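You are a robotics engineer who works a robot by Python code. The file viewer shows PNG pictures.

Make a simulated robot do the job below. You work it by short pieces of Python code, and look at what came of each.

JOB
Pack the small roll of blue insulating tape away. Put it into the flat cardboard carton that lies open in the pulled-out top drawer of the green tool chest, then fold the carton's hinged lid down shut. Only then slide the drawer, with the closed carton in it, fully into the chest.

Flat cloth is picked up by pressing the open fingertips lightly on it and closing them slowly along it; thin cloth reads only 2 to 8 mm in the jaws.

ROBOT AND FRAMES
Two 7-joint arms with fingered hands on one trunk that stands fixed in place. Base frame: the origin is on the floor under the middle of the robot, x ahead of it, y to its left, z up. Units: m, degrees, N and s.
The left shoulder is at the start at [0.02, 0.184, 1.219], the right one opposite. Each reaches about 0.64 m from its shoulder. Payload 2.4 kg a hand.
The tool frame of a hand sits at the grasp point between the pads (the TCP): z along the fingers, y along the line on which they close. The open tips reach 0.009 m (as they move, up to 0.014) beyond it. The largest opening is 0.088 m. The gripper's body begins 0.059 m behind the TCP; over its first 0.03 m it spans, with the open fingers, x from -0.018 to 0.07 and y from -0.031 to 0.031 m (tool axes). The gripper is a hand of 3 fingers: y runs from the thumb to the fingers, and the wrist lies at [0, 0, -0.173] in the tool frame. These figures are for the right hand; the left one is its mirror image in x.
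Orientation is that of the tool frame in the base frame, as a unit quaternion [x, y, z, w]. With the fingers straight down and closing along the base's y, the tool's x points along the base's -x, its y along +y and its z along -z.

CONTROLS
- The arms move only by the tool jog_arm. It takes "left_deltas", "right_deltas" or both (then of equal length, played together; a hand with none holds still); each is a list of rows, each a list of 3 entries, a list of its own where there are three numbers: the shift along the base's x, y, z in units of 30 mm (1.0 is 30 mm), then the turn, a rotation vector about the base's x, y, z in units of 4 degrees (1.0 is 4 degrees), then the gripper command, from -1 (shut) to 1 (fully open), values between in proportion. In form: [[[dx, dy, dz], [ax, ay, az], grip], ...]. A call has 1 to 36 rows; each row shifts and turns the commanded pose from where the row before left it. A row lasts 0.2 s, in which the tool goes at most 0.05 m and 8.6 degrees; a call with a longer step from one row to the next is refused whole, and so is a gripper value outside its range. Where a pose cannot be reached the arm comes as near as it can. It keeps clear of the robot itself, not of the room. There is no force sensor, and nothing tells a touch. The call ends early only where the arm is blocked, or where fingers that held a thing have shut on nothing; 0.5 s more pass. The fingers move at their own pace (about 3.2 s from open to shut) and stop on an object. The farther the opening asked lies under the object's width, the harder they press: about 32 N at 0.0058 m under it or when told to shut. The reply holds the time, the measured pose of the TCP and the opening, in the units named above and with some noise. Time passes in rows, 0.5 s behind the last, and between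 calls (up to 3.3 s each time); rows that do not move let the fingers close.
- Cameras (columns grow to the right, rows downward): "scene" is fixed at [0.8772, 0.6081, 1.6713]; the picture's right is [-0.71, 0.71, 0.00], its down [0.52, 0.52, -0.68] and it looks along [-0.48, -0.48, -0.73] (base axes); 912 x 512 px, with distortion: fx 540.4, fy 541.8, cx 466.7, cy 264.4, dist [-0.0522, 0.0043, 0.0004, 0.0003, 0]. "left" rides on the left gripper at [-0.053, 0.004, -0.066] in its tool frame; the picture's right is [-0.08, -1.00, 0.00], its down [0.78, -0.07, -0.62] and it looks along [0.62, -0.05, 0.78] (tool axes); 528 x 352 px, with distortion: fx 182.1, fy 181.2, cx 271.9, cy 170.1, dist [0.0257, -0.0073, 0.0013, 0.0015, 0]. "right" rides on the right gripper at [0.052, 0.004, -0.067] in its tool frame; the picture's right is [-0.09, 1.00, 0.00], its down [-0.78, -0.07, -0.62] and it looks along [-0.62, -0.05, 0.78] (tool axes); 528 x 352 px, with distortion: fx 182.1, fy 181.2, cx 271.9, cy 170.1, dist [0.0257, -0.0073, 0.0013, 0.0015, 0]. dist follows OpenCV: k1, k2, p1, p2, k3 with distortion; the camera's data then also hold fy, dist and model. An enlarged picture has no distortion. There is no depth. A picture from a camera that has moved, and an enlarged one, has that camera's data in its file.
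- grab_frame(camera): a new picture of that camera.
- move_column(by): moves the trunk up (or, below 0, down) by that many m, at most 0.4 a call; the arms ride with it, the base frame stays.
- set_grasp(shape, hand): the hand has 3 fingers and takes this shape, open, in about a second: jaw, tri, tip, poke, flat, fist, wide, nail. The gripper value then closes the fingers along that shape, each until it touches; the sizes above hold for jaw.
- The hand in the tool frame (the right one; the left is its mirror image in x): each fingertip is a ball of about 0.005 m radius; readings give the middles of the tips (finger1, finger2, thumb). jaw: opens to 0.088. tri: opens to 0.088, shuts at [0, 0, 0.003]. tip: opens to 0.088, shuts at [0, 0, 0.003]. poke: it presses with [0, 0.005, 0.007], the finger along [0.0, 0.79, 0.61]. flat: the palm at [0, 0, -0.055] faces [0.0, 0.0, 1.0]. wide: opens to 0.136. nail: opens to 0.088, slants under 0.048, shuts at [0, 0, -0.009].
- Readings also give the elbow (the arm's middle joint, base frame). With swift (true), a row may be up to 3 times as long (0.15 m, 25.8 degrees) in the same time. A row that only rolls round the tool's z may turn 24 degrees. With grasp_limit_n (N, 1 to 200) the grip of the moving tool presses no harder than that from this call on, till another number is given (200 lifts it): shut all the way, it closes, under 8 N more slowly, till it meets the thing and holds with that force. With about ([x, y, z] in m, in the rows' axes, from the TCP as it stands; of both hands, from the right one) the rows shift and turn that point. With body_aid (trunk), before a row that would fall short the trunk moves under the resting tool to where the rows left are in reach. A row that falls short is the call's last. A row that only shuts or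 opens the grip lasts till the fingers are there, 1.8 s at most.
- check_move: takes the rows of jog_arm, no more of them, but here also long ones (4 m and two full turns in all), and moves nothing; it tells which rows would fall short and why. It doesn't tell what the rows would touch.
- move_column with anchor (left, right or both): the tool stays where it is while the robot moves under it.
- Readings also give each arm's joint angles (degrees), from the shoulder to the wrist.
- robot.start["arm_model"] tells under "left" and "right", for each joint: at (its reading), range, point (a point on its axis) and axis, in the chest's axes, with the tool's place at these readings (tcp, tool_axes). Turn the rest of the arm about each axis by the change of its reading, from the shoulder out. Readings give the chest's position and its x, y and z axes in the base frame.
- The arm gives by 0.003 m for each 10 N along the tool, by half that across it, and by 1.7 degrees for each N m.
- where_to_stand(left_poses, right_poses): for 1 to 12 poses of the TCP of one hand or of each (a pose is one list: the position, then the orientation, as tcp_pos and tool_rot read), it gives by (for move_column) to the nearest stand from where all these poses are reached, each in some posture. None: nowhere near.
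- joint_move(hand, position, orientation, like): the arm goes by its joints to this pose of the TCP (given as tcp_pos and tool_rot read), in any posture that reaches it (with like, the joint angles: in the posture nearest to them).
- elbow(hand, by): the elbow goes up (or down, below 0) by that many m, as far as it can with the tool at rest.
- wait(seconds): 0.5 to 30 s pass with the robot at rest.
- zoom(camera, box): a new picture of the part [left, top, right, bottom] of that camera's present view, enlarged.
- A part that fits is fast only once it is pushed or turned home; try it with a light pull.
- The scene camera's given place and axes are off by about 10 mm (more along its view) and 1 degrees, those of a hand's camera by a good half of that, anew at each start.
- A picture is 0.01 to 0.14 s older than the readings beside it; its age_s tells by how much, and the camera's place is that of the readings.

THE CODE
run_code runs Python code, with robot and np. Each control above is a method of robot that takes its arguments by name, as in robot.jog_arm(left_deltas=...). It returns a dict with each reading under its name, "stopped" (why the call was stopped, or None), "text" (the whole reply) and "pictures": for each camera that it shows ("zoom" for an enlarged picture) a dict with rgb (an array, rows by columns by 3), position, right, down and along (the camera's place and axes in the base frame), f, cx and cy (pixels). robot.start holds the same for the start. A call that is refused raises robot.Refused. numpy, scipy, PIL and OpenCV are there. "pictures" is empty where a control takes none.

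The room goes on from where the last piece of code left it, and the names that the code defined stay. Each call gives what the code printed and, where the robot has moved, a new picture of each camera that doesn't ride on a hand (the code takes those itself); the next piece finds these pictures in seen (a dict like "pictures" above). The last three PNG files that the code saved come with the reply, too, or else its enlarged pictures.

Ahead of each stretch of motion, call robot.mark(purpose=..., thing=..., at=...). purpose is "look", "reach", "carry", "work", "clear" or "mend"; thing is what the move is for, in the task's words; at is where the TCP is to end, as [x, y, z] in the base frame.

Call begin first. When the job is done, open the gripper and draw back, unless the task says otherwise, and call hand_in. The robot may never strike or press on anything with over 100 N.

Request:
begin()

```text
The code runs in /workdir/runs/start0.
clock: 0.0
left_tcp_pos: [0.2917, 0.337, 1.2324]
left_tool_rot: [0.0, 1.0, 0.0, 0.0]
left_grip_width: 0.0881
left_shape: jaw
left_fingertips: [[-0.0084, 0.0491, 0.0025], [0.008, 0.05, 0.0023], [0.0004, -0.0493, 0.0031]]
left_joint angles: [162.4, 2.1, -35.1, 90.3, 8.7, -74.2, 53.4]
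left_elbow: [0.1131, 0.21, 1.4418]
right_tcp_pos: [0.3715, -0.2749, 1.1734]
right_tool_rot: [0.0, 1.0, 0.0, 0.0]
right_grip_width: 0.0882
right_shape: jaw
right_fingertips: [[0.0079, 0.0489, 0.0038], [-0.0079, 0.0494, 0.0038], [0.0001, -0.05, 0.0026]]
right_joint angles: [143.7, 37.7, 29.6, 80.8, -47.1, -80.4, -73.0]
right_elbow: [0.1566, -0.3197, 1.3665]
trunk travel left (down, up): [-0.433, 0.397]
chest position: [0.0009, 0.0002, 1.2178]
chest axes: [[1.0, 0.0, -0.0002], [0.0, 1.0, 0.0], [0.0002, 0.0, 1.0]]
at 0 s; pictures: scene
```

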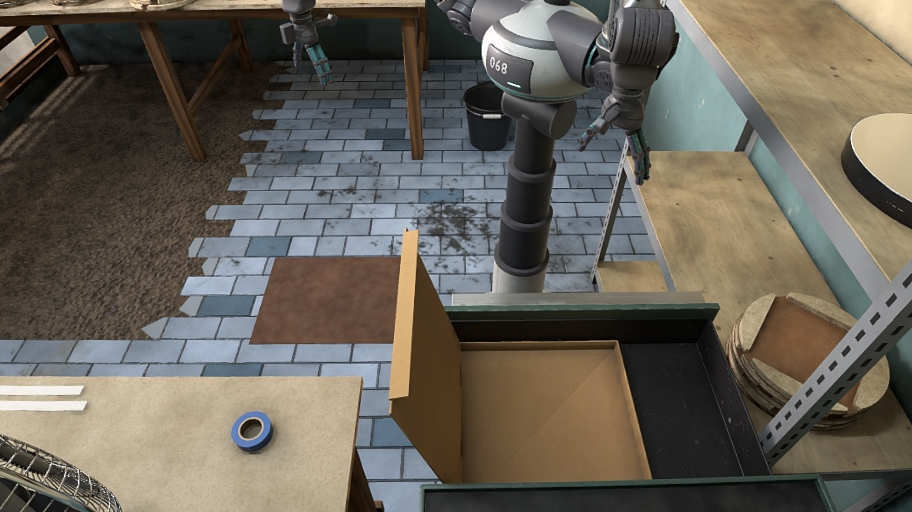

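```python
import numpy as np, cv2
from PIL import Image
print(robot.start.keys())
print(robot.start['arm_model'])
print({k:(v if k!='rgb' else v.shape) for k,v in robot.start['pictures']['scene'].items()})
P0={}
for c in ['scene','left','right']:
    r=robot.grab_frame(camera=c)
    P0[c]=r['pictures'][c]
    print(c,{k:(v if k!='rgb' else v.shape) for k,v in P0[c].items()})
    im=Image.fromarray(P0[c]['rgb']); 
    im.resize((im.width*2,im.height*2),Image.LANCZOS).save(f'{c}0.png')
print(r['text'])
```

```text
dict_keys(['stopped', 'text', 'clock', 'left_tcp_pos', 'left_tool_rot', 'left_grip_width', 'left_shape', 'left_fingertips', 'left_joint angles', 'left_elbow', 'right_tcp_pos', 'right_tool_rot', 'right_grip_width', 'right_shape', 'right_fingertips', 'right_joint angles', 'right_elbow', 'trunk travel left (down, up)', 'chest position', 'chest axes', 'pictures', 'arm_model'])
{'left': {'at': [162.35, 2.1, -35.06, 90.25, 8.7, -74.17, 53.4], 'range': [[-66.0, 170.0], [-23.0, 147.0], [-147.0, 147.0], [2.0, 144.0], [-164.0, 164.0], [-115.0, 115.0], [-172.0, 172.0]], 'point': [[0.0197, 0.1232, 0.0002], [0.0197, 0.1843, 0.0002], [0.0414, 0.187, 0.0686], [0.1124, 0.2082, 0.221], [0.175, 0.2497, 0.2267], [0.291, 0.3359, 0.1858], [0.291, 0.3359, 0.1308]], 'axis': [[0.0, -1.0, 0.0], [-0.953, 0.0, 0.303], [-0.3027, -0.0367, -0.9524], [-0.5565, 0.8181, 0.1454], [-0.7724, -0.5738, 0.2723], [0.5964, -0.8027, 0.0002], [-0.0005, -0.0001, 1.0]], 'slides': [False, False, False, False, False, False, False], 'tcp': [0.2911, 0.3359, 0.0127], 'tool_axes': [[-1.0, -0.0001, -0.0005], [-0.0001, 1.0, 0.0001], [0.0005, 0.0001, -1.0]]}, 'right': {'at': [143.69, 37.75, 29.65, 80.82, -47.05, -80.44, -72.95], 'range': [[-66.0, 170.0], [-23.0, 147.0], [-147.0, 147.0], [2.0, 144.0], [-164.0, 164.0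], [-115.0, 115.0], [-172.0, 172.0]], 'point': [[0.0197, -0.1232, 0.0002], [0.0197, -0.1843, 0.0002], [0.0533, -0.2282, 0.046], [0.1547, -0.3205, 0.1456], [0.2298, -0.3176, 0.1515], [0.3714, -0.2743, 0.1267], [0.3715, -0.2743, 0.0717]], 'axis': [[0.0, -1.0, 0.0], [0.8059, 0.0, -0.592], [0.4681, -0.6122, 0.6373], [-0.0837, 0.6872, 0.7216], [0.9431, 0.2884, -0.1654], [0.2925, -0.9563, 0.0004], [0.0008, -0.0002, -1.0]], 'slides': [False, False, False, False, False, False, False], 'tcp': [0.3715, -0.2743, -0.0464], 'tool_axes': [[-1.0, 0.0007, -0.0008], [0.0007, 1.0, -0.0002], [0.0008, -0.0002, -1.0]]}}
{'position': array([0.8772, 0.6081, 1.6713]), 'right': array([-0.7059,  0.7083,  0.    ]), 'down': array([ 0.5201,  0.5183, -0.6788]), 'along': array([-0.4808, -0.4792, -0.7343]), 'f': 540.4, 'cx': 466.7, 'cy': 264.4, 'fy': 541.8, 'dist': array([-0.0522,  0.0043,  0.0004,  0.0003,  0.    ]), 'model': 'radial', 'age_s': 0.082, 'rgb': (512, 912, 3)}
scene {'position': array([0.8772, 0.6081, 1.6713]), 'right': array([-0.7059,  0.7083,  0.    ]), 'down': array([ 0.5201,  0.5183, -0.6788]), 'along': array([-0.4808, -0.4792, -0.7343]), 'f': 540.4, 'cx': 466.7, 'cy': 264.4, 'fy': 541.8, 'dist': array([-0.0522,  0.0043,  0.0004,  0.0003,  0.    ]), 'model': 'radial', 'age_s': 0.082, 'rgb': (512, 912, 3)}
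left {'position': array([0.3437, 0.3398, 1.2979]), 'right': array([ 8.530e-02, -9.964e-01, -5.000e-04]), 'down': array([-0.7822, -0.0672,  0.6193]), 'along': array([-0.6171, -0.0525, -0.7851]), 'f': 182.1, 'cx': 271.9, 'cy': 170.1, 'fy': 181.2, 'dist': array([ 0.0257, -0.0073,  0.0013,  0.0015,  0.    ]), 'model': 'radial', 'age_s': 0.02, 'rgb': (352, 528, 3)}
right {'position': array([ 0.3193, -0.2704,  1.2397]), 'right': array([0.0854, 0.9963, 0.0014]), 'down': array([ 0.7803, -0.0678,  0.6218]), 'along': array([ 0.6196, -0.052 , -0.7833]), 'f': 182.1, 'cx': 271.9, 'cy': 170.1, 'fy': 181.2, 'dist': array([ 0.0257, -0.0073,  0.0013,  0.0015,  0.    ]), 'model': 'radial', 'age_s': 0.044, 'rgb': (352, 528, 3)}
taken
at 0 s; pictures: scene0.png, left0.png, right0.png
```

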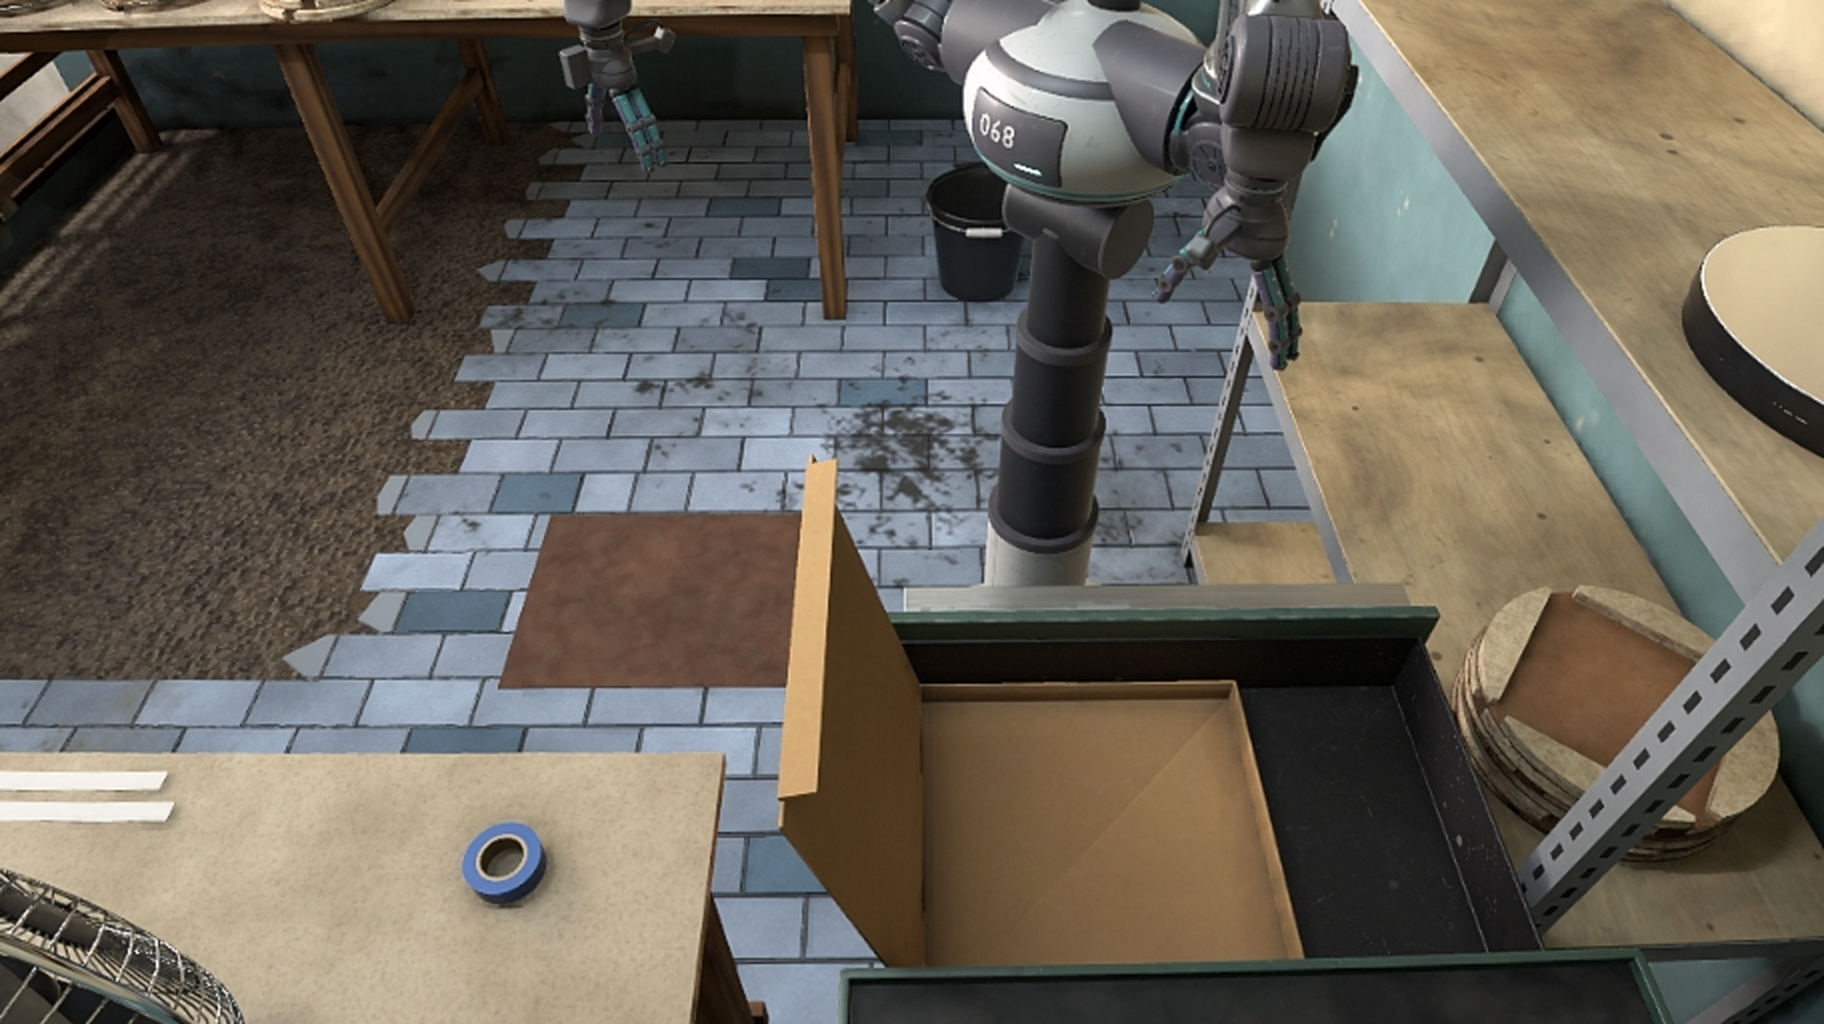

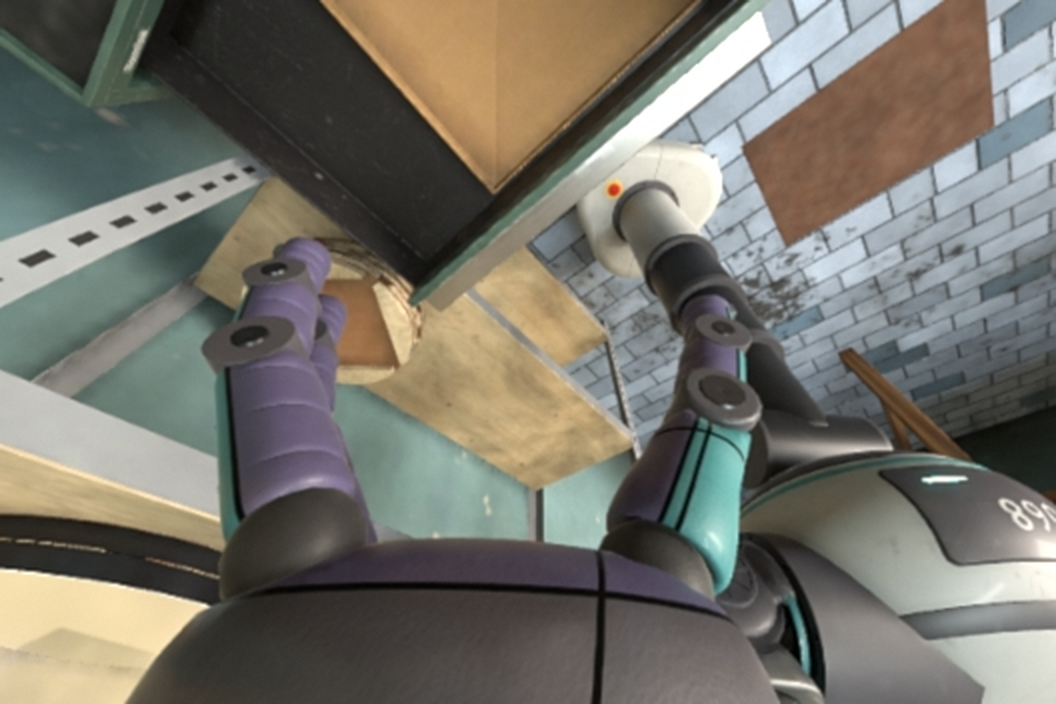

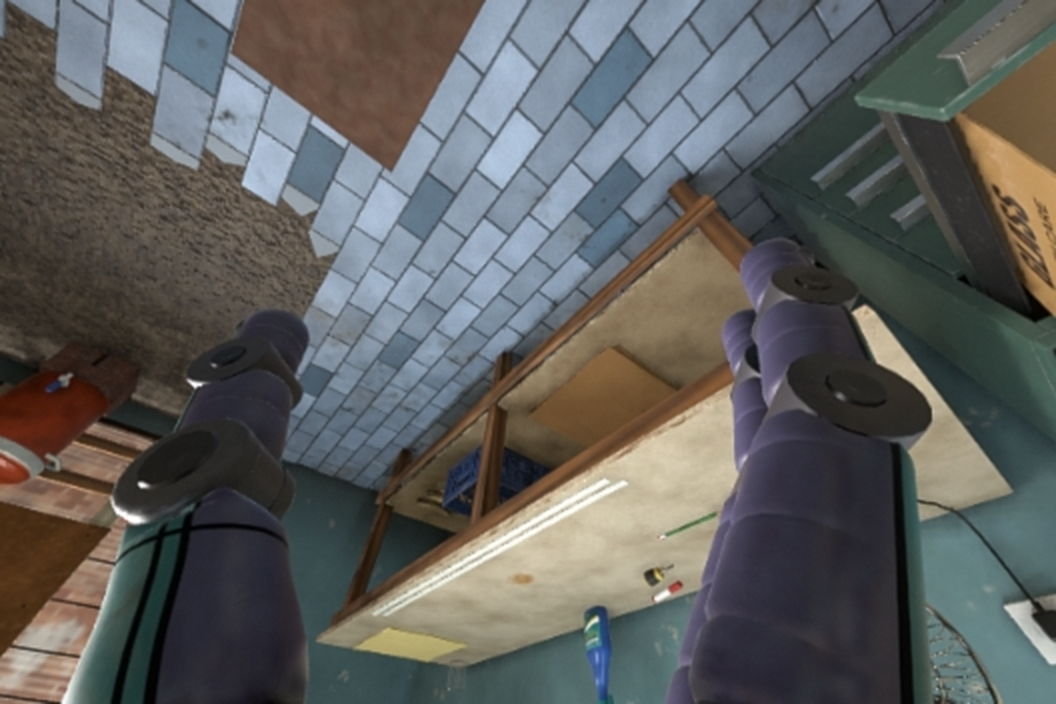

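```python
def ray(p,px):
    px=np.array(px,float).reshape(1,1,2)
    K=np.array([[p['f'],0,p['cx']],[0,p.get('fy',p['f']),p['cy']],[0,0,1]])
    d=p.get('dist',None)
    n=cv2.undistortPoints(px,K,np.array(d,float) if d is not None else None).ravel()
    v=n[0]*np.array(p['right'])+n[1]*np.array(p['down'])+np.array(p['along'])
    return np.array(p['position']),v/np.linalg.norm(v)
def proj(p,X):
    X=np.atleast_2d(X)-p['position']
    R=np.array([p['right'],p['down'],p['along']])
    K=np.array([[p['f'],0,p['cx']],[0,p.get('fy',p['f']),p['cy']],[0,0,1]])
    d=p.get('dist',None)
    o,_=cv2.projectPoints((X@R.T).astype(float),np.zeros(3),np.zeros(3),K,np.array(d,float) if d is not None else None)
    return o.reshape(-1,2)
def onz(p,px,z):
    o,v=ray(p,px); return o+v*(z-o[2])/v[2]
def tri(*obs):
    A=np.zeros((3,3));b=np.zeros(3);rs=[ray(p,px) for p,px in obs]
    for o,v in rs:
        M=np.eye(3)-np.outer(v,v);A+=M;b+=M@o
    X=np.linalg.solve(A,b)
    return X,[round(float(np.linalg.norm(np.cross(X-o,v))),4) for o,v in rs]
np.set_printoptions(precision=4,suppress=True)
Z={}
def zoom(name,cam,box):
    r=robot.zoom(camera=cam,box=box);p=r['pictures']['zoom'];Z[name]=p
    Image.fromarray(p['rgb']).save(name+'.png');print(name,p['rgb'].shape,p['f'],p['cx'],p['cy'],p.get('dist'))
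    return p
zoom('s_drawer','scene',[380,200,800,512])
zoom('s_tape','scene',[190,360,390,490])
zoom('r_drawer','right',[348,0,528,180])
```

```text
s_drawer (514, 912, 3) 867.2 250.6 105.3 None
s_tape (514, 912, 3) 2062.4 1143.2 -364.9 None
r_drawer (354, 528, 3) 361.0 -12.4 334.4 None
at 0 s; pictures: s_drawer.png, s_tape.png, r_drawer.png
```

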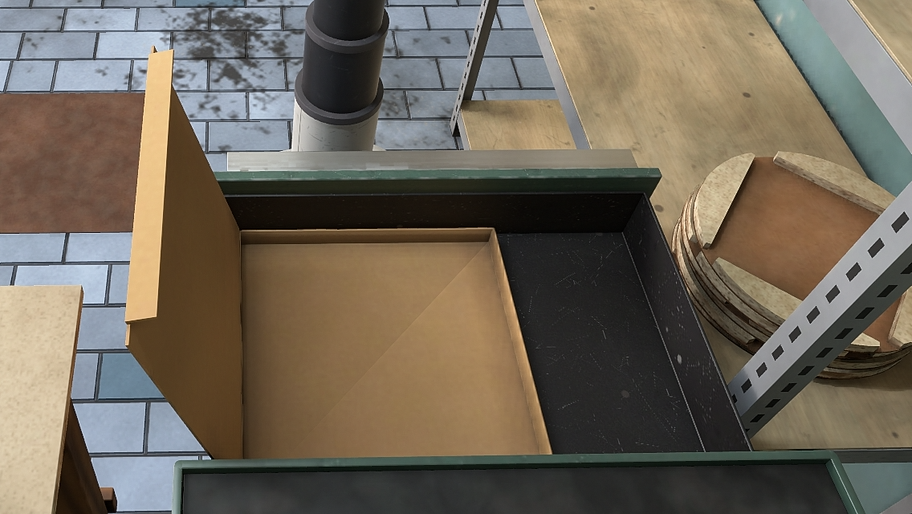

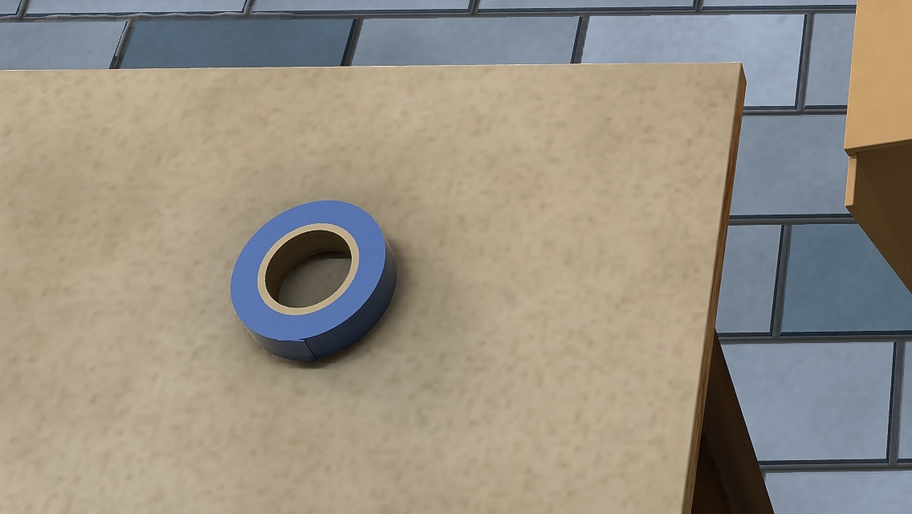

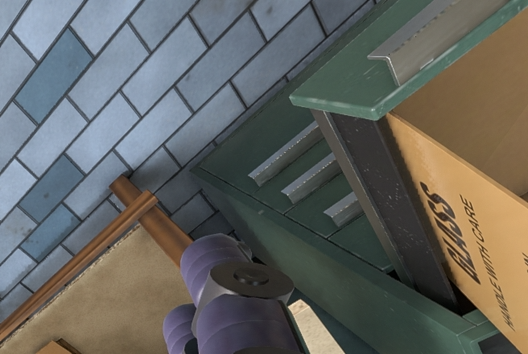

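```python
zoom('l_corner','left',[180,60,300,170])
zoom('s_corner','scene',[590,280,740,370])
zoom('l_chest','left',[0,0,150,100])
```

```text
l_corner (354, 528, 3) 586.7 366.1 354.3 None
s_corner (514, 912, 3) 3042.0 -672.7 -87.7 None
l_chest (354, 528, 3) 633.0 946.1 595.8 None
at 0 s; pictures: l_corner.png, s_corner.png, l_chest.png
```

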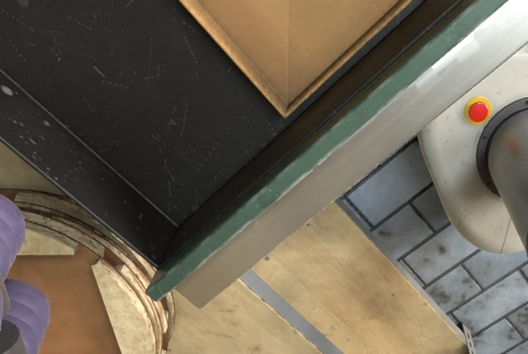

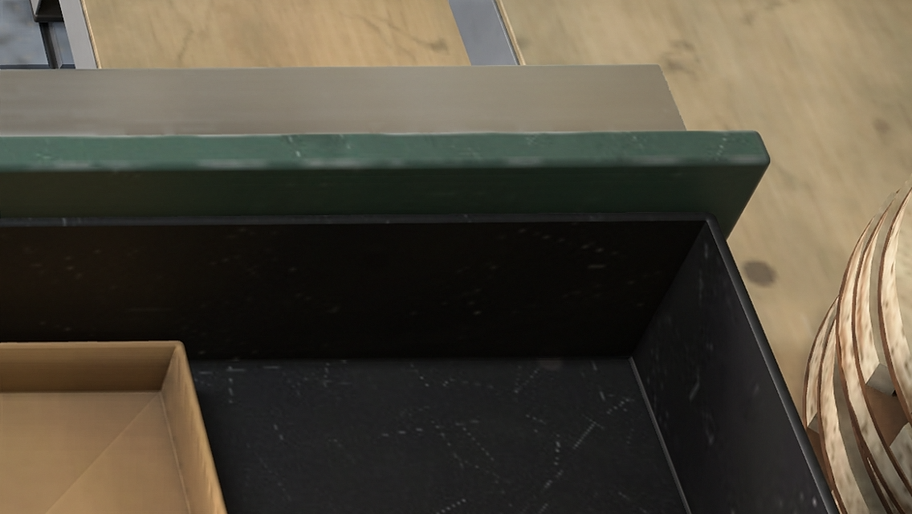

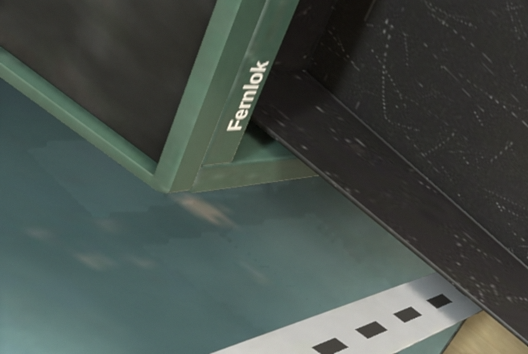

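```python
zoom('r_strip','right',[260,210,340,280])
zoom('s_strip','scene',[0,360,130,430])
zoom('s_lid','scene',[360,215,500,495])
```

```text
r_strip (354, 528, 3) 927.4 121.9 -202.8 None
s_strip (514, 912, 3) 3417.4 3090.1 -597.4 None
s_lid (514, 912, 3) 984.6 523.7 90.0 None
at 0 s; pictures: r_strip.png, s_strip.png, s_lid.png
```

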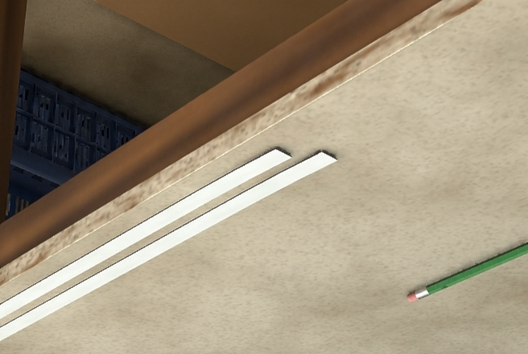

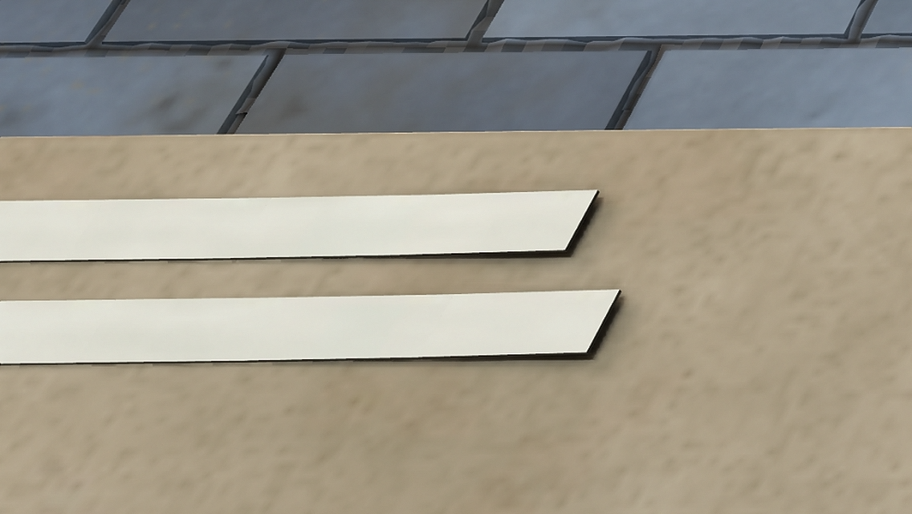

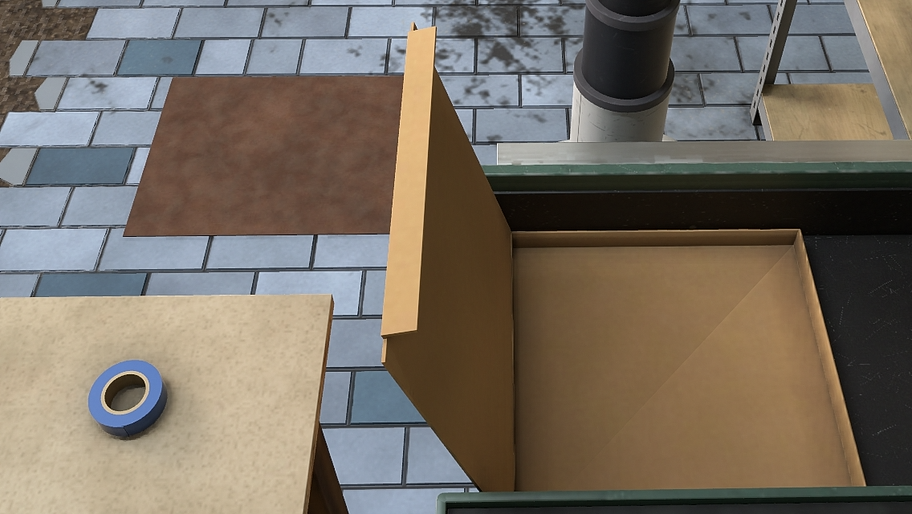

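```python
s2=np.sqrt(.5)
U=np.array([s2,s2,0]);V=np.array([-s2,s2,0]);W=np.array([0,0,1.])
def uv(X): return np.array([X@U,X@V,X[2]])
def T(name,*obs):
    X,e=tri(*obs);print(name,X,'uvz',uv(X),e);return X
S=P0['scene'];L=P0['left'];Rr=P0['right']
T('carton corner top',(Z['s_corner'],(181,342)),(Z['l_corner'],(285,116)))
T('drawer front top outer',(Z['s_corner'],(757,131)),(Z['l_corner'],(155,301)))
T('drawer front top inner',(Z['s_corner'],(769,160)),(Z['l_corner'],(147,292)))
T('handle corner',(Z['s_corner'],(658,65)),(Z['l_corner'],(198,309)))
T('drawer floor corner',(Z['s_corner'],(631,357)),(Z['l_corner'],(178,227)))
T('drawer wall top corner',(Z['s_corner'],(709,217)),(Z['l_corner'],(158,268)))
T('chest top corner',(Z['s_drawer'],(834,451)),(Z['l_chest'],(167,192)))
T('strip1',(Z['s_strip'],(598,190)),(Z['r_strip'],(277,149)))
T('strip2',(Z['s_strip'],(587,353)),(Z['r_strip'],(335,158)))
T('mat corner',(S,(275.5,257)),(L,(787/2,245/2)))
T('mat corner2',(S,(249.5,344)),(Rr,(392/2,170/2)))
T('bench corner',(Z['s_tape'],(741,63)),(Z['r_drawer'],(302,300)))
for n,p,px in [('mat s',S,(249.5,344)),('mat s',S,(275.5,257)),('mat r',Rr,(196,85)),('mat r',Rr,(233/2,53/2)),('mat l',L,(787/2,245/2)),('mat l',L,(743/2,146/2)),('mat l',L,(992/2,126/2))]:
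    print(n,uv(onz(p,px,0)))
from scipy.spatial.transform import Rotation as Rot
for h in ['left','right']:
    st=robot.start;R=Rot.from_quat(st[h+'_tool_rot'])
    tips=R.apply(st[h+'_fingertips'])+st[h+'_tcp_pos'];print(h,proj(S,tips))
zoom('s_lh','scene',[560,100,690,200]);zoom('s_rh','scene',[260,10,380,100])
for h,n in [('left','s_lh'),('right','s_rh')]:
    st=robot.start;R=Rot.from_quat(st[h+'_tool_rot'])
    tips=R.apply(st[h+'_fingertips'])+st[h+'_tcp_pos'];print(h,proj(Z[n],tips))
```

```text
carton corner top [0.1888 0.3876 0.745 ] uvz [0.4076 0.1406 0.745 ] [0.0159, 0.0159]
drawer front top outer [0.051  0.4978 0.852 ] uvz [0.388  0.3159 0.852 ] [0.0118, 0.0118]
drawer front top inner [0.0554 0.506  0.8464] uvz [0.397  0.3186 0.8464] [0.0112, 0.0112]
handle corner [0.0471 0.4594 0.8525] uvz [0.3582 0.2915 0.8525] [0.013, 0.013]
drawer floor corner [0.0662 0.5025 0.7344] uvz [0.4022 0.3085 0.7344] [0.0144, 0.0144]
drawer wall top corner [0.0664 0.5009 0.8199] uvz [0.4012 0.3072 0.8199] [0.0128, 0.0128]
chest top corner [0.2686 0.7762 0.8664] uvz [0.7387 0.3589 0.8664] [0.0083, 0.0083]
strip1 [ 1.0182 -0.2076  0.8342] uvz [ 0.5732 -0.8668  0.8342] [0.0063, 0.0063]
strip2 [ 1.0378 -0.1599  0.833 ] uvz [ 0.6208 -0.8469  0.833 ] [0.0062, 0.0062]
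mat corner [0.9191 1.1863 2.3424] uvz [1.4887 0.1889 2.3424] [0.1725, 0.1725]
mat corner2 [ 0.6125 -0.8277 -0.0944] uvz [-0.1522 -1.0183 -0.0944] [0.0257, 0.0257]
bench corner [0.6374 0.1257 0.8271] uvz [ 0.5396 -0.3619  0.8271] [0.0158, 0.0158]
mat s [-0.0919 -1.0009  0.    ]
mat s [-0.5395 -1.009   0.    ]
mat r [-0.1399 -0.9499  0.    ]
mat r [-0.5859 -0.9521  0.    ]
mat l [-0.5337 -0.3267  0.    ]
mat l [-0.1025 -0.3305 -0.    ]
mat l [-0.5349 -0.9216  0.    ]
left [[656.1769 176.6572]
 [663.2694 171.4562]
 [598.7041 143.3595]]
right [[346.3617  74.686 ]
 [339.6982  77.7445]
 [313.4407  58.5967]]
s_lh (514, 912, 3) 2724.4 -350.3 838.2 None
s_rh (514, 912, 3) 2956.5 1271.8 1416.7 None
left [[612.2526 393.3896]
 [648.9419 366.705 ]
 [318.9609 225.9057]]
right [[606.9974 371.3806]
 [570.126  388.13  ]
 [422.6941 279.4304]]
at 0 s; pictures: s_lh.png, s_rh.png
```

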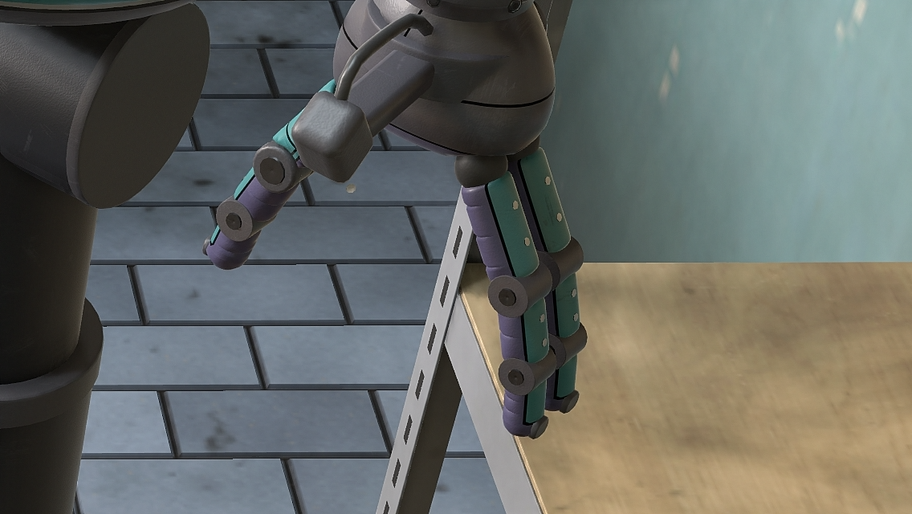

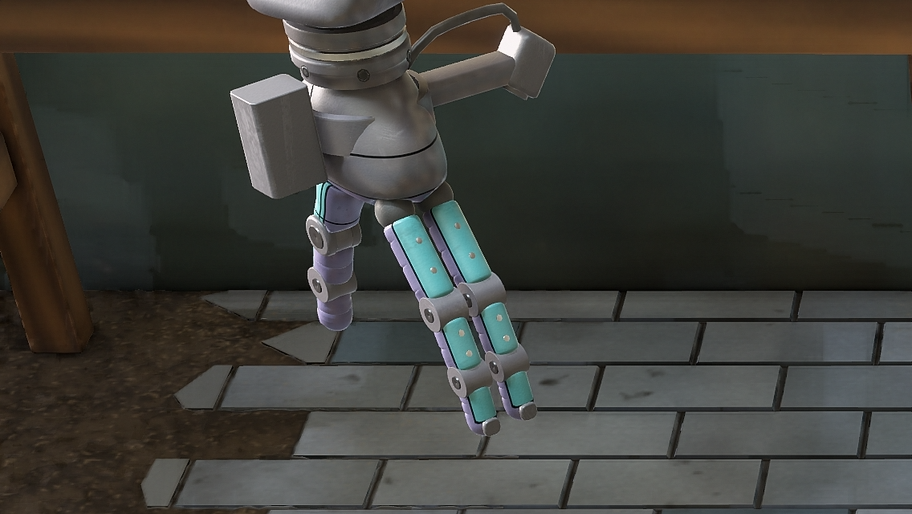

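```python
zoom('s_mat','scene',[220,230,420,360]);zoom('l_mat','left',[360,0,528,135]);zoom('r_mat','right',[100,0,260,110])
for h,p in [('left',L),('right',Rr)]:
    st=robot.start;R=Rot.from_quat(st[h+'_tool_rot'])
    tips=R.apply(st[h+'_fingertips'])+st[h+'_tcp_pos'];print(h,proj(p,tips)*2)
```

```text
s_mat (514, 912, 3) 2114.9 1036.3 135.8 None
l_mat (354, 528, 3) 481.5 -182.1 446.1 None
r_mat (354, 528, 3) 591.6 559.0 548.1 None
left [[309.2819 288.2628]
 [326.3744 347.7276]
 [740.027  348.5715]]
right [[764.2446 285.3592]
 [747.5746 341.4179]
 [338.6132 346.5127]]
at 0 s; pictures: s_mat.png, l_mat.png, r_mat.png
```

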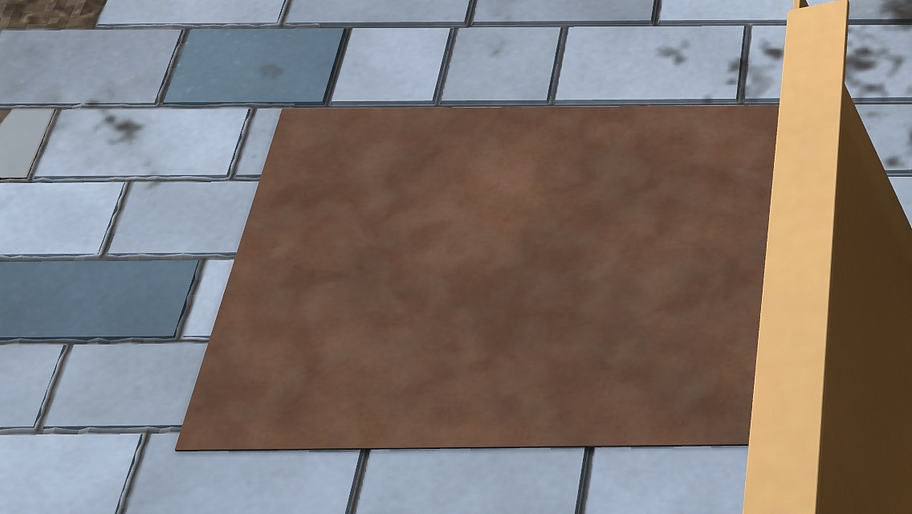

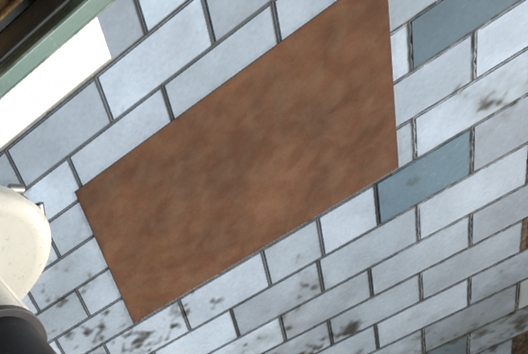

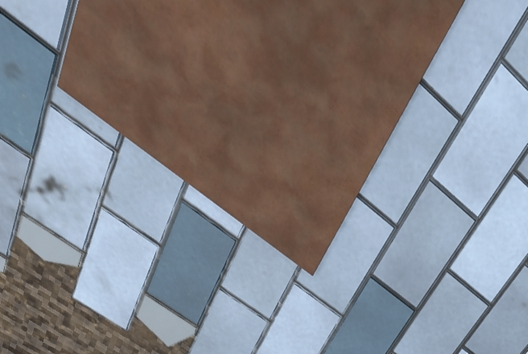

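```python
a=[zoom('lf','left',[120,105,200,185]),zoom('lt','left',[320,125,400,205]),zoom('rf','right',[345,105,425,185]),zoom('rt','right',[100,135,180,215])]
Image.fromarray(np.vstack([np.hstack([a[0]['rgb'],a[1]['rgb']]),np.hstack([a[2]['rgb'],a[3]['rgb']])])).save('tips.png')
import os
for n in ['lf','lt','rf','rt']: os.remove(n+'.png')
```

```text
lf (354, 528, 3) 805.2 754.7 288.3 None
lt (354, 528, 3) 805.2 -121.3 199.8 None
rf (354, 528, 3) 806.9 -230.1 288.1 None
rt (354, 528, 3) 806.9 842.6 155.6 None
at 0 s; pictures: tips.png
```

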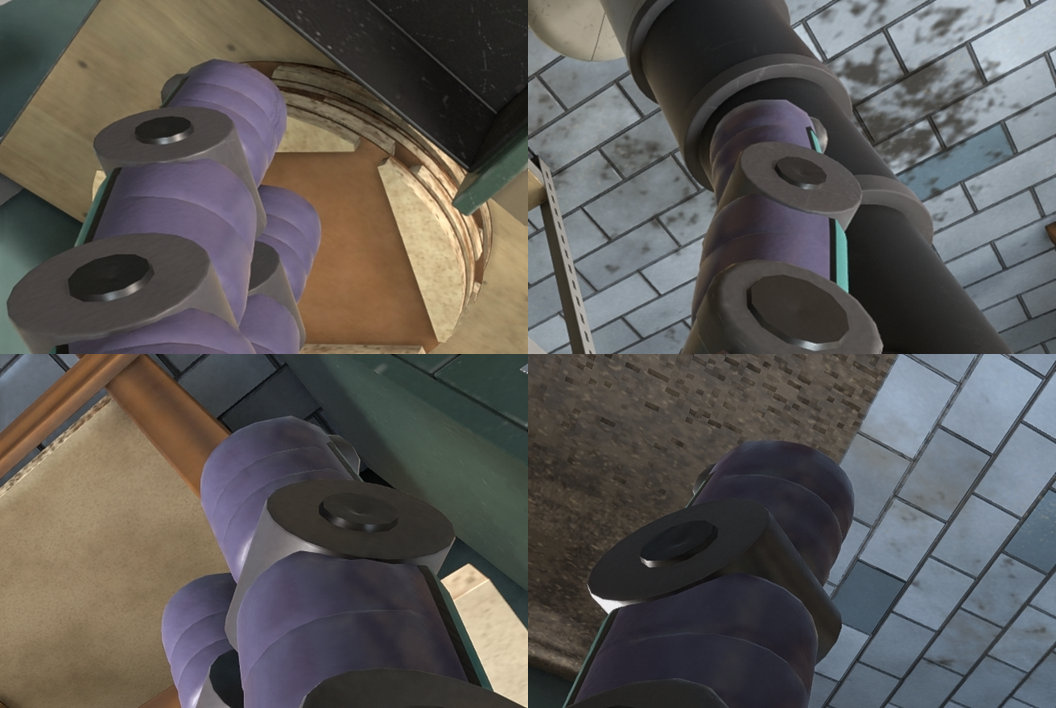

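```python
from scipy.optimize import least_squares
for n,p in Z.items(): p['cam']={'s':'scene','l':'left','r':'right'}[n[0]]
for c,p in P0.items(): p['cam']=c
CAL={c:np.zeros(6) for c in ['scene','left','right']}
def corr(p,cal=None):
    c=(cal or CAL)[p['cam']]
    R=np.array([p['right'],p['down'],p['along']]).T
    u_,_,vt=np.linalg.svd(R);R=u_@vt
    R2=R@Rot.from_rotvec(c[3:]).as_matrix()
    q=dict(p);q['position']=p['position']+R@c[:3];q['right'],q['down'],q['along']=R2.T
    return q
def tipsof(st,h): return Rot.from_quat(st[h+'_tool_rot']).apply(st[h+'_fingertips'])+st[h+'_tcp_pos']
tl=tipsof(robot.start,'left');tr=tipsof(robot.start,'right')
def tips_cam(p,h):
    # nominal tips through the picture's own pose
    sg=1 if h=='right' else -1
    Rt=Rot.from_quat([0,1,0,0]);cam=np.array([.052,.004,-.067]) if h=='right' else np.array([-.053,.004,-.066])
    return Rt.apply(np.array([[.008*sg,.049,.003],[-.008*sg,.049,.003],[0,-.05,.003]])-cam)+p['position']
KN=[(Z['s_lh'],(522,420),tl[0],.0015),(Z['s_lh'],(557,395),tl[1],.0015),(Z['s_lh'],(228,251),tl[2],.0015),
(Z['s_rh'],(519,404),tr[0],.0015),(Z['s_rh'],(482,419),tr[1],.0015),(Z['s_rh'],(336,314),tr[2],.0015)]
for n,px,i,h in [('lf',(229,112),0,'left'),('lf',(271,228),1,'left'),('lt',(234,146),2,'left'),('rf',(267,122),0,'right'),('rf',(213,267),1,'right'),('rt',(254,146),2,'right')]:
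    KN.append((Z[n],px,tips_cam(Z[n],h)[i],.0012))
PT={
'carton_c':[(Z['s_corner'],(181,342)),(Z['l_corner'],(285,116))],
'front_o':[(Z['s_corner'],(757,131)),(Z['l_corner'],(155,301))],
'front_i':[(Z['s_corner'],(769,160)),(Z['l_corner'],(147,292))],
'handle_c':[(Z['s_corner'],(658,65)),(Z['l_corner'],(198,309))],
'floor_c':[(Z['s_corner'],(631,357)),(Z['l_corner'],(178,227))],
'wall_c':[(Z['s_corner'],(709,217)),(Z['l_corner'],(158,268))],
'chest_c':[(Z['s_drawer'],(834,451)),(Z['l_chest'],(167,192))],
'strip1':[(Z['s_strip'],(598,190)),(Z['r_strip'],(277,149))],
'strip2':[(Z['s_strip'],(587,353)),(Z['r_strip'],(335,158))],
'bench_c':[(Z['s_tape'],(741,63)),(Z['rf'],(466,564-354))],
'handle_r':[(Z['s_lid'],(497,144)),(Z['l_mat'],(112,58)),(Z['r_drawer'],(399,85))],
'F_mat1':[(Z['s_mat'],(282,109)),(Z['l_mat'],(398,169)),(Z['r_mat'],(58,86))],
'F_mat2':[(Z['s_mat'],(176,450)),(Z['r_mat'],(313,275))],
'F_t1':[(Z['s_mat'],(327,105)),(Z['l_mat'],(376,184))],
'F_t2':[(Z['s_mat'],(158,106)),(Z['l_mat'],(472,128)),(Z['r_mat'],(32,157))],
'F_t3':[(Z['s_mat'],(202,258)),(Z['r_mat'],(182,200))],
'F_t4':[(Z['s_mat'],(741,102)),(Z['l_mat'],(179,300))],
}
def rres(q,px,X):
    o,v=ray(q,px);d=X-o;return np.cross(d,v),np.linalg.norm(d)
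def BA(extra=None):
    names=list(PT);cams=list(CAL)
    x0=np.concatenate([CAL[c] for c in cams]+[tri(*[(corr(p),px) for p,px in PT[n]])[0] for n in names])
    def f(x,verbose=False):
        cal={c:x[6*i:6*i+6] for i,c in enumerate(cams)};r=[]
        for c in cams:
            k=1 if c=='scene' else .6
            r+=list(cal[c]/(k*np.array([.01,.01,.02,.0175,.0175,.0175])))
        for p,px,X,s in KN:
            e,d=rres(corr(p,cal),px,X);r+=list(e/s)
            if verbose: print('kn',p['cam'],round(np.linalg.norm(e)*1000,1),end='; ')
        Xs={}
        for i,n in enumerate(names):
            X=x[18+3*i:21+3*i];Xs[n]=X;es=[]
            for p,px in PT[n]:
                e,d=rres(corr(p,cal),px,X);s=(d*.001 if p['cam']=='scene' else np.hypot(.001,d*.003));r+=list(e/s);es.append(round(np.linalg.norm(e)*1000,1))
            if n.startswith('F_'): r.append((X[2]-.002)/.003)
            if verbose: print('\n',n,uv(X),es,end='')
        if extra: r+=list(extra(Xs,cal))
        return (np.array(r),Xs,cal) if verbose else np.array(r)
    s=least_squares(f,x0,loss='soft_l1',f_scale=2,x_scale=.01)
    r,Xs,cal=f(s.x,True);CAL.update(cal)
    print();[print(c,cal[c][:3]*1000,np.degrees(cal[c][3:])) for c in cams]
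    return Xs
XS=BA(lambda X,cal:[(X['strip1'][2]-X['strip2'][2])/.001,(X['strip1'][2]-.003-X['bench_c'][2])/.002,(X['handle_c'][2]-X['handle_r'][2])/.001])
```

```text
kn scene 0.4; kn scene 0.6; kn scene 1.2; kn scene 0.8; kn scene 0.5; kn scene 1.5; kn left 0.9; kn left 0.9; kn left 0.6; kn right 0.7; kn right 1.1; kn right 1.7; 
 carton_c [0.3926 0.1546 0.7506] [np.float64(0.1), np.float64(0.4)]
 front_o [0.3614 0.3485 0.8336] [np.float64(0.1), np.float64(0.3)]
 front_i [0.3714 0.3505 0.8294] [np.float64(0.5), np.float64(1.4)]
 handle_c [0.3292 0.3237 0.8327] [np.float64(0.3), np.float64(0.7)]
 floor_c [0.3783 0.3348 0.7207] [np.float64(0.0), np.float64(0.1)]
 wall_c [0.3767 0.3365 0.8039] [np.float64(0.0), np.float64(0.0)]
 chest_c [0.7285 0.3763 0.8666] [np.float64(0.4), np.float64(1.8)]
 strip1 [ 0.5552 -0.8347  0.8375] [np.float64(0.9), np.float64(3.6)]
 strip2 [ 0.6028 -0.8145  0.8376] [np.float64(0.1), np.float64(0.5)]
 bench_c [ 0.5255 -0.347   0.8296] [np.float64(0.6), np.float64(3.9)]
 handle_r [ 0.3361 -0.1884  0.8328] [np.float64(0.4), np.float64(6.1), np.float64(7.6)]
 F_mat1 [-0.582  -0.9645  0.0021] [np.float64(0.8), np.float64(2.8), np.float64(1.2)]
 F_mat2 [-0.1306 -0.9578  0.002 ] [np.float64(0.5), np.float64(1.8)]
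 F_t1 [-0.5883 -0.9177  0.0022] [np.float64(0.6), np.float64(3.4)]
 F_t2 [-0.5882 -1.1012  0.0016] [np.float64(0.4), np.float64(3.0), np.float64(2.4)]
 F_t3 [-0.3689 -0.9959  0.002 ] [np.float64(0.3), np.float64(1.2)]
 F_t4 [-0.5935 -0.4652  0.0022] [np.float64(0.7), np.float64(3.2)]
scene [15.3804  5.3569  9.9238] [ 1.0576  0.7933 -0.1086]
left [ 5.1647  7.4855 -7.4042] [-0.6556  0.9022 -0.126 ]
right [ 6.0951  2.4774 10.8864] [ 0.4179  0.2408 -0.8473]
at 0 s; pictures: none, as the robot has not moved
```

```python
def Q(p,px,z): return uv(onz(corr(p),px,z))
sl=Z['s_lid'];sd=Z['s_drawer']
for n,p,px,z in [('hinge front',sl,(513,232),.7506),('hinge back',sl,(515,490),.7506),('corner',sl,(801,230),.7506),('free back',sl,(866,485),.7506),('floor hinge',sl,(515,248),.7235),('floor corner',sl,(795,244),.7235),
 ('chest L',sd,(175,461),.8666),('chest R',sd,(834,451),.8666),('front L',sd,(214,172),.832),('front R',sd,(659,169),.832),('wall R back',sd,(752,449),.804),('wall R front',sd,(645,193),.804),
 ('bench',Z['s_tape'],(0,70),.833),('bench',Z['s_tape'],(741,63),.833),('bench',Z['s_tape'],(683,513),.833)]:
    print(n,Q(p,px,z))
# tape top ellipse
st=Z['s_tape'];rgb=st['rgb'].astype(int)
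m=((rgb[...,2]>140)&(rgb[...,2]-rgb[...,0]>60)).astype(np.uint8);m[:180]=0;m[:,420:]=0
cs,_=cv2.findContours(m,cv2.RETR_EXTERNAL,cv2.CHAIN_APPROX_NONE);c=max(cs,key=len)[:,0]
def circ(P):
    A=np.c_[2*P[:,:2],np.ones(len(P))];s=np.linalg.lstsq(A,(P[:,:2]**2).sum(1),rcond=None)[0];return s[:2],np.sqrt(s[2]+s[:2]@s[:2])
for z in [.845,.852,.86]:
    P=np.array([onz(corr(st),q,z) for q in c]);cc,r=circ(P);print(z,cc,2*r,uv(np.r_[cc,z]))
a=onz(corr(st),(303,339),.852);o,v=ray(corr(st),(316,360));t=((a-o)[:2]@v[:2])/(v[:2]@v[:2]);print('seam',a,o+t*v)
def onu(p,px,u):
    o,v=ray(corr(p),px);return uv(o+v*(u-o@U)/(v@U))
for px in [(415,23),(414,30),(436,27),(435,68)]: print('lid front',px,onu(sl,px,.394))
for px in [(382,336),(417,330),(383,362),(386,340)]:
    for z in [1.03,1.05]: print('lid back',px,Q(sl,px,z))
zoom('s_lidf','scene',[390,218,440,262]);zoom('s_lidb','scene',[375,380,425,430]);Z['s_lidf']['cam']=Z['s_lidb']['cam']='scene'
```

```text
hinge front [ 0.3961 -0.1702  0.7506]
hinge back [ 0.6855 -0.169   0.7506]
corner [0.3939 0.1556 0.7506]
free back [0.6825 0.1568 0.7506]
floor hinge [ 0.3989 -0.1678  0.7235]
floor corner [0.394  0.1545 0.7235]
chest L [ 0.7344 -0.2316  0.8666]
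chest R [0.7284 0.3768 0.8666]
front L [ 0.3668 -0.2039  0.832 ]
front R [0.3622 0.3499 0.832 ]
wall R back [0.7008 0.3388 0.804 ]
wall R front [0.3781 0.3367 0.804 ]
bench [ 0.531  -0.6853  0.833 ]
bench [ 0.5282 -0.3464  0.833 ]
bench [ 0.733  -0.3436  0.833 ]
0.845 [0.8122 0.0863] 0.06192505404293404 [ 0.6353 -0.5133  0.845 ]
0.852 [0.8126 0.0908] 0.06139342785663128 [ 0.6388 -0.5104  0.852 ]
0.86 [0.8131 0.096 ] 0.06078585507224077 [ 0.6429 -0.5071  0.86  ]
seam [0.83  0.117 0.852] [0.8301 0.117  0.8326]
lid front (415, 23) [ 0.394  -0.2589  1.0656]
lid front (414, 30) [ 0.394  -0.2604  1.0571]
lid front (436, 27) [ 0.394  -0.2404  1.0608]
lid front (435, 68) [ 0.394  -0.2441  1.0088]
lid back (382, 336) [ 0.6864 -0.2654  1.03  ]
lid back (382, 336) [ 0.6979 -0.2626  1.05  ]
lid back (417, 330) [ 0.6817 -0.2408  1.03  ]
lid back (417, 330) [ 0.6933 -0.2387  1.05  ]
lid back (383, 362) [ 0.7068 -0.2629  1.03  ]
lid back (383, 362) [ 0.7176 -0.2601  1.05  ]
lid back (386, 340) [ 0.6896 -0.2623  1.03  ]
lid back (386, 340) [ 0.701  -0.2595  1.05  ]
s_lidf (514, 912, 3) 6315.1 1061.1 541.5 None
s_lidb (514, 912, 3) 5481.9 1136.0 -1172.2 None
at 0 s; pictures: s_lidf.png, s_lidb.png
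```

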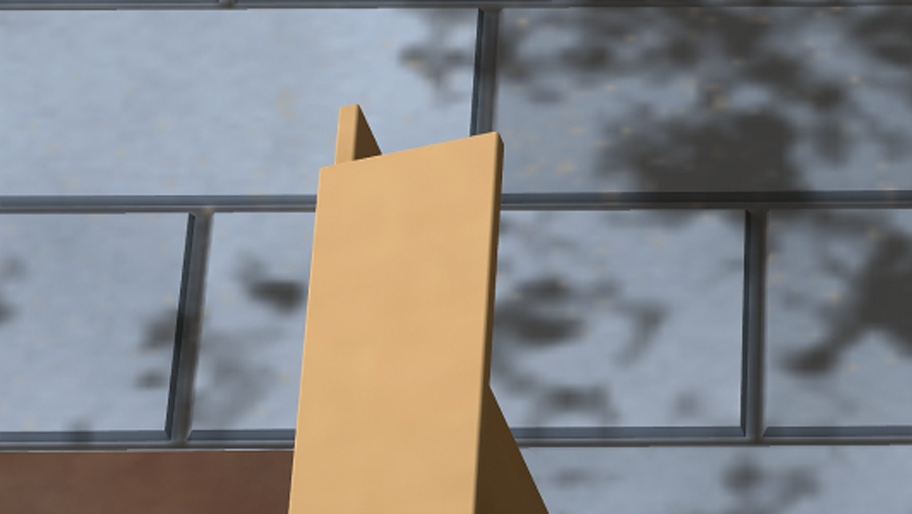

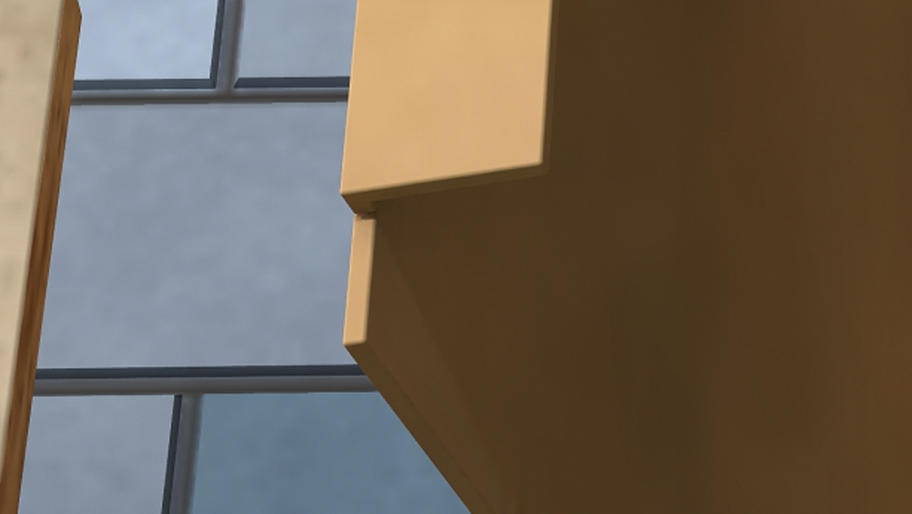

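```python
tape=np.array([.8126,.0908,.843])
def orient(zdir,ydir):
    z=np.array(zdir,float);z/=np.linalg.norm(z);y=np.array(ydir,float);y=y-z*(y@z);y/=np.linalg.norm(y)
    return Rot.from_matrix(np.c_[np.cross(y,z),y,z])
for h in ['left','right']:
  for tilt in [0,20,40,60,80]:
    t=np.radians(tilt);R=orient([np.sin(t),0,-np.cos(t)],[0,1,0])
    try:
        r=robot.where_to_stand(**{h+'_poses':[list(tape)+list(R.as_quat())]});print(h,tilt,r['text'])
    except Exception as e: print(h,tilt,e)
```

```text
left 0 by: None
left 20 by: None
left 40 by: None
left 60 by: None
left 80 by: None
right 0 by: None
right 20 by: None
right 40 by: None
right 60 by: None
right 80 by: None
at 0 s; pictures: scene
```

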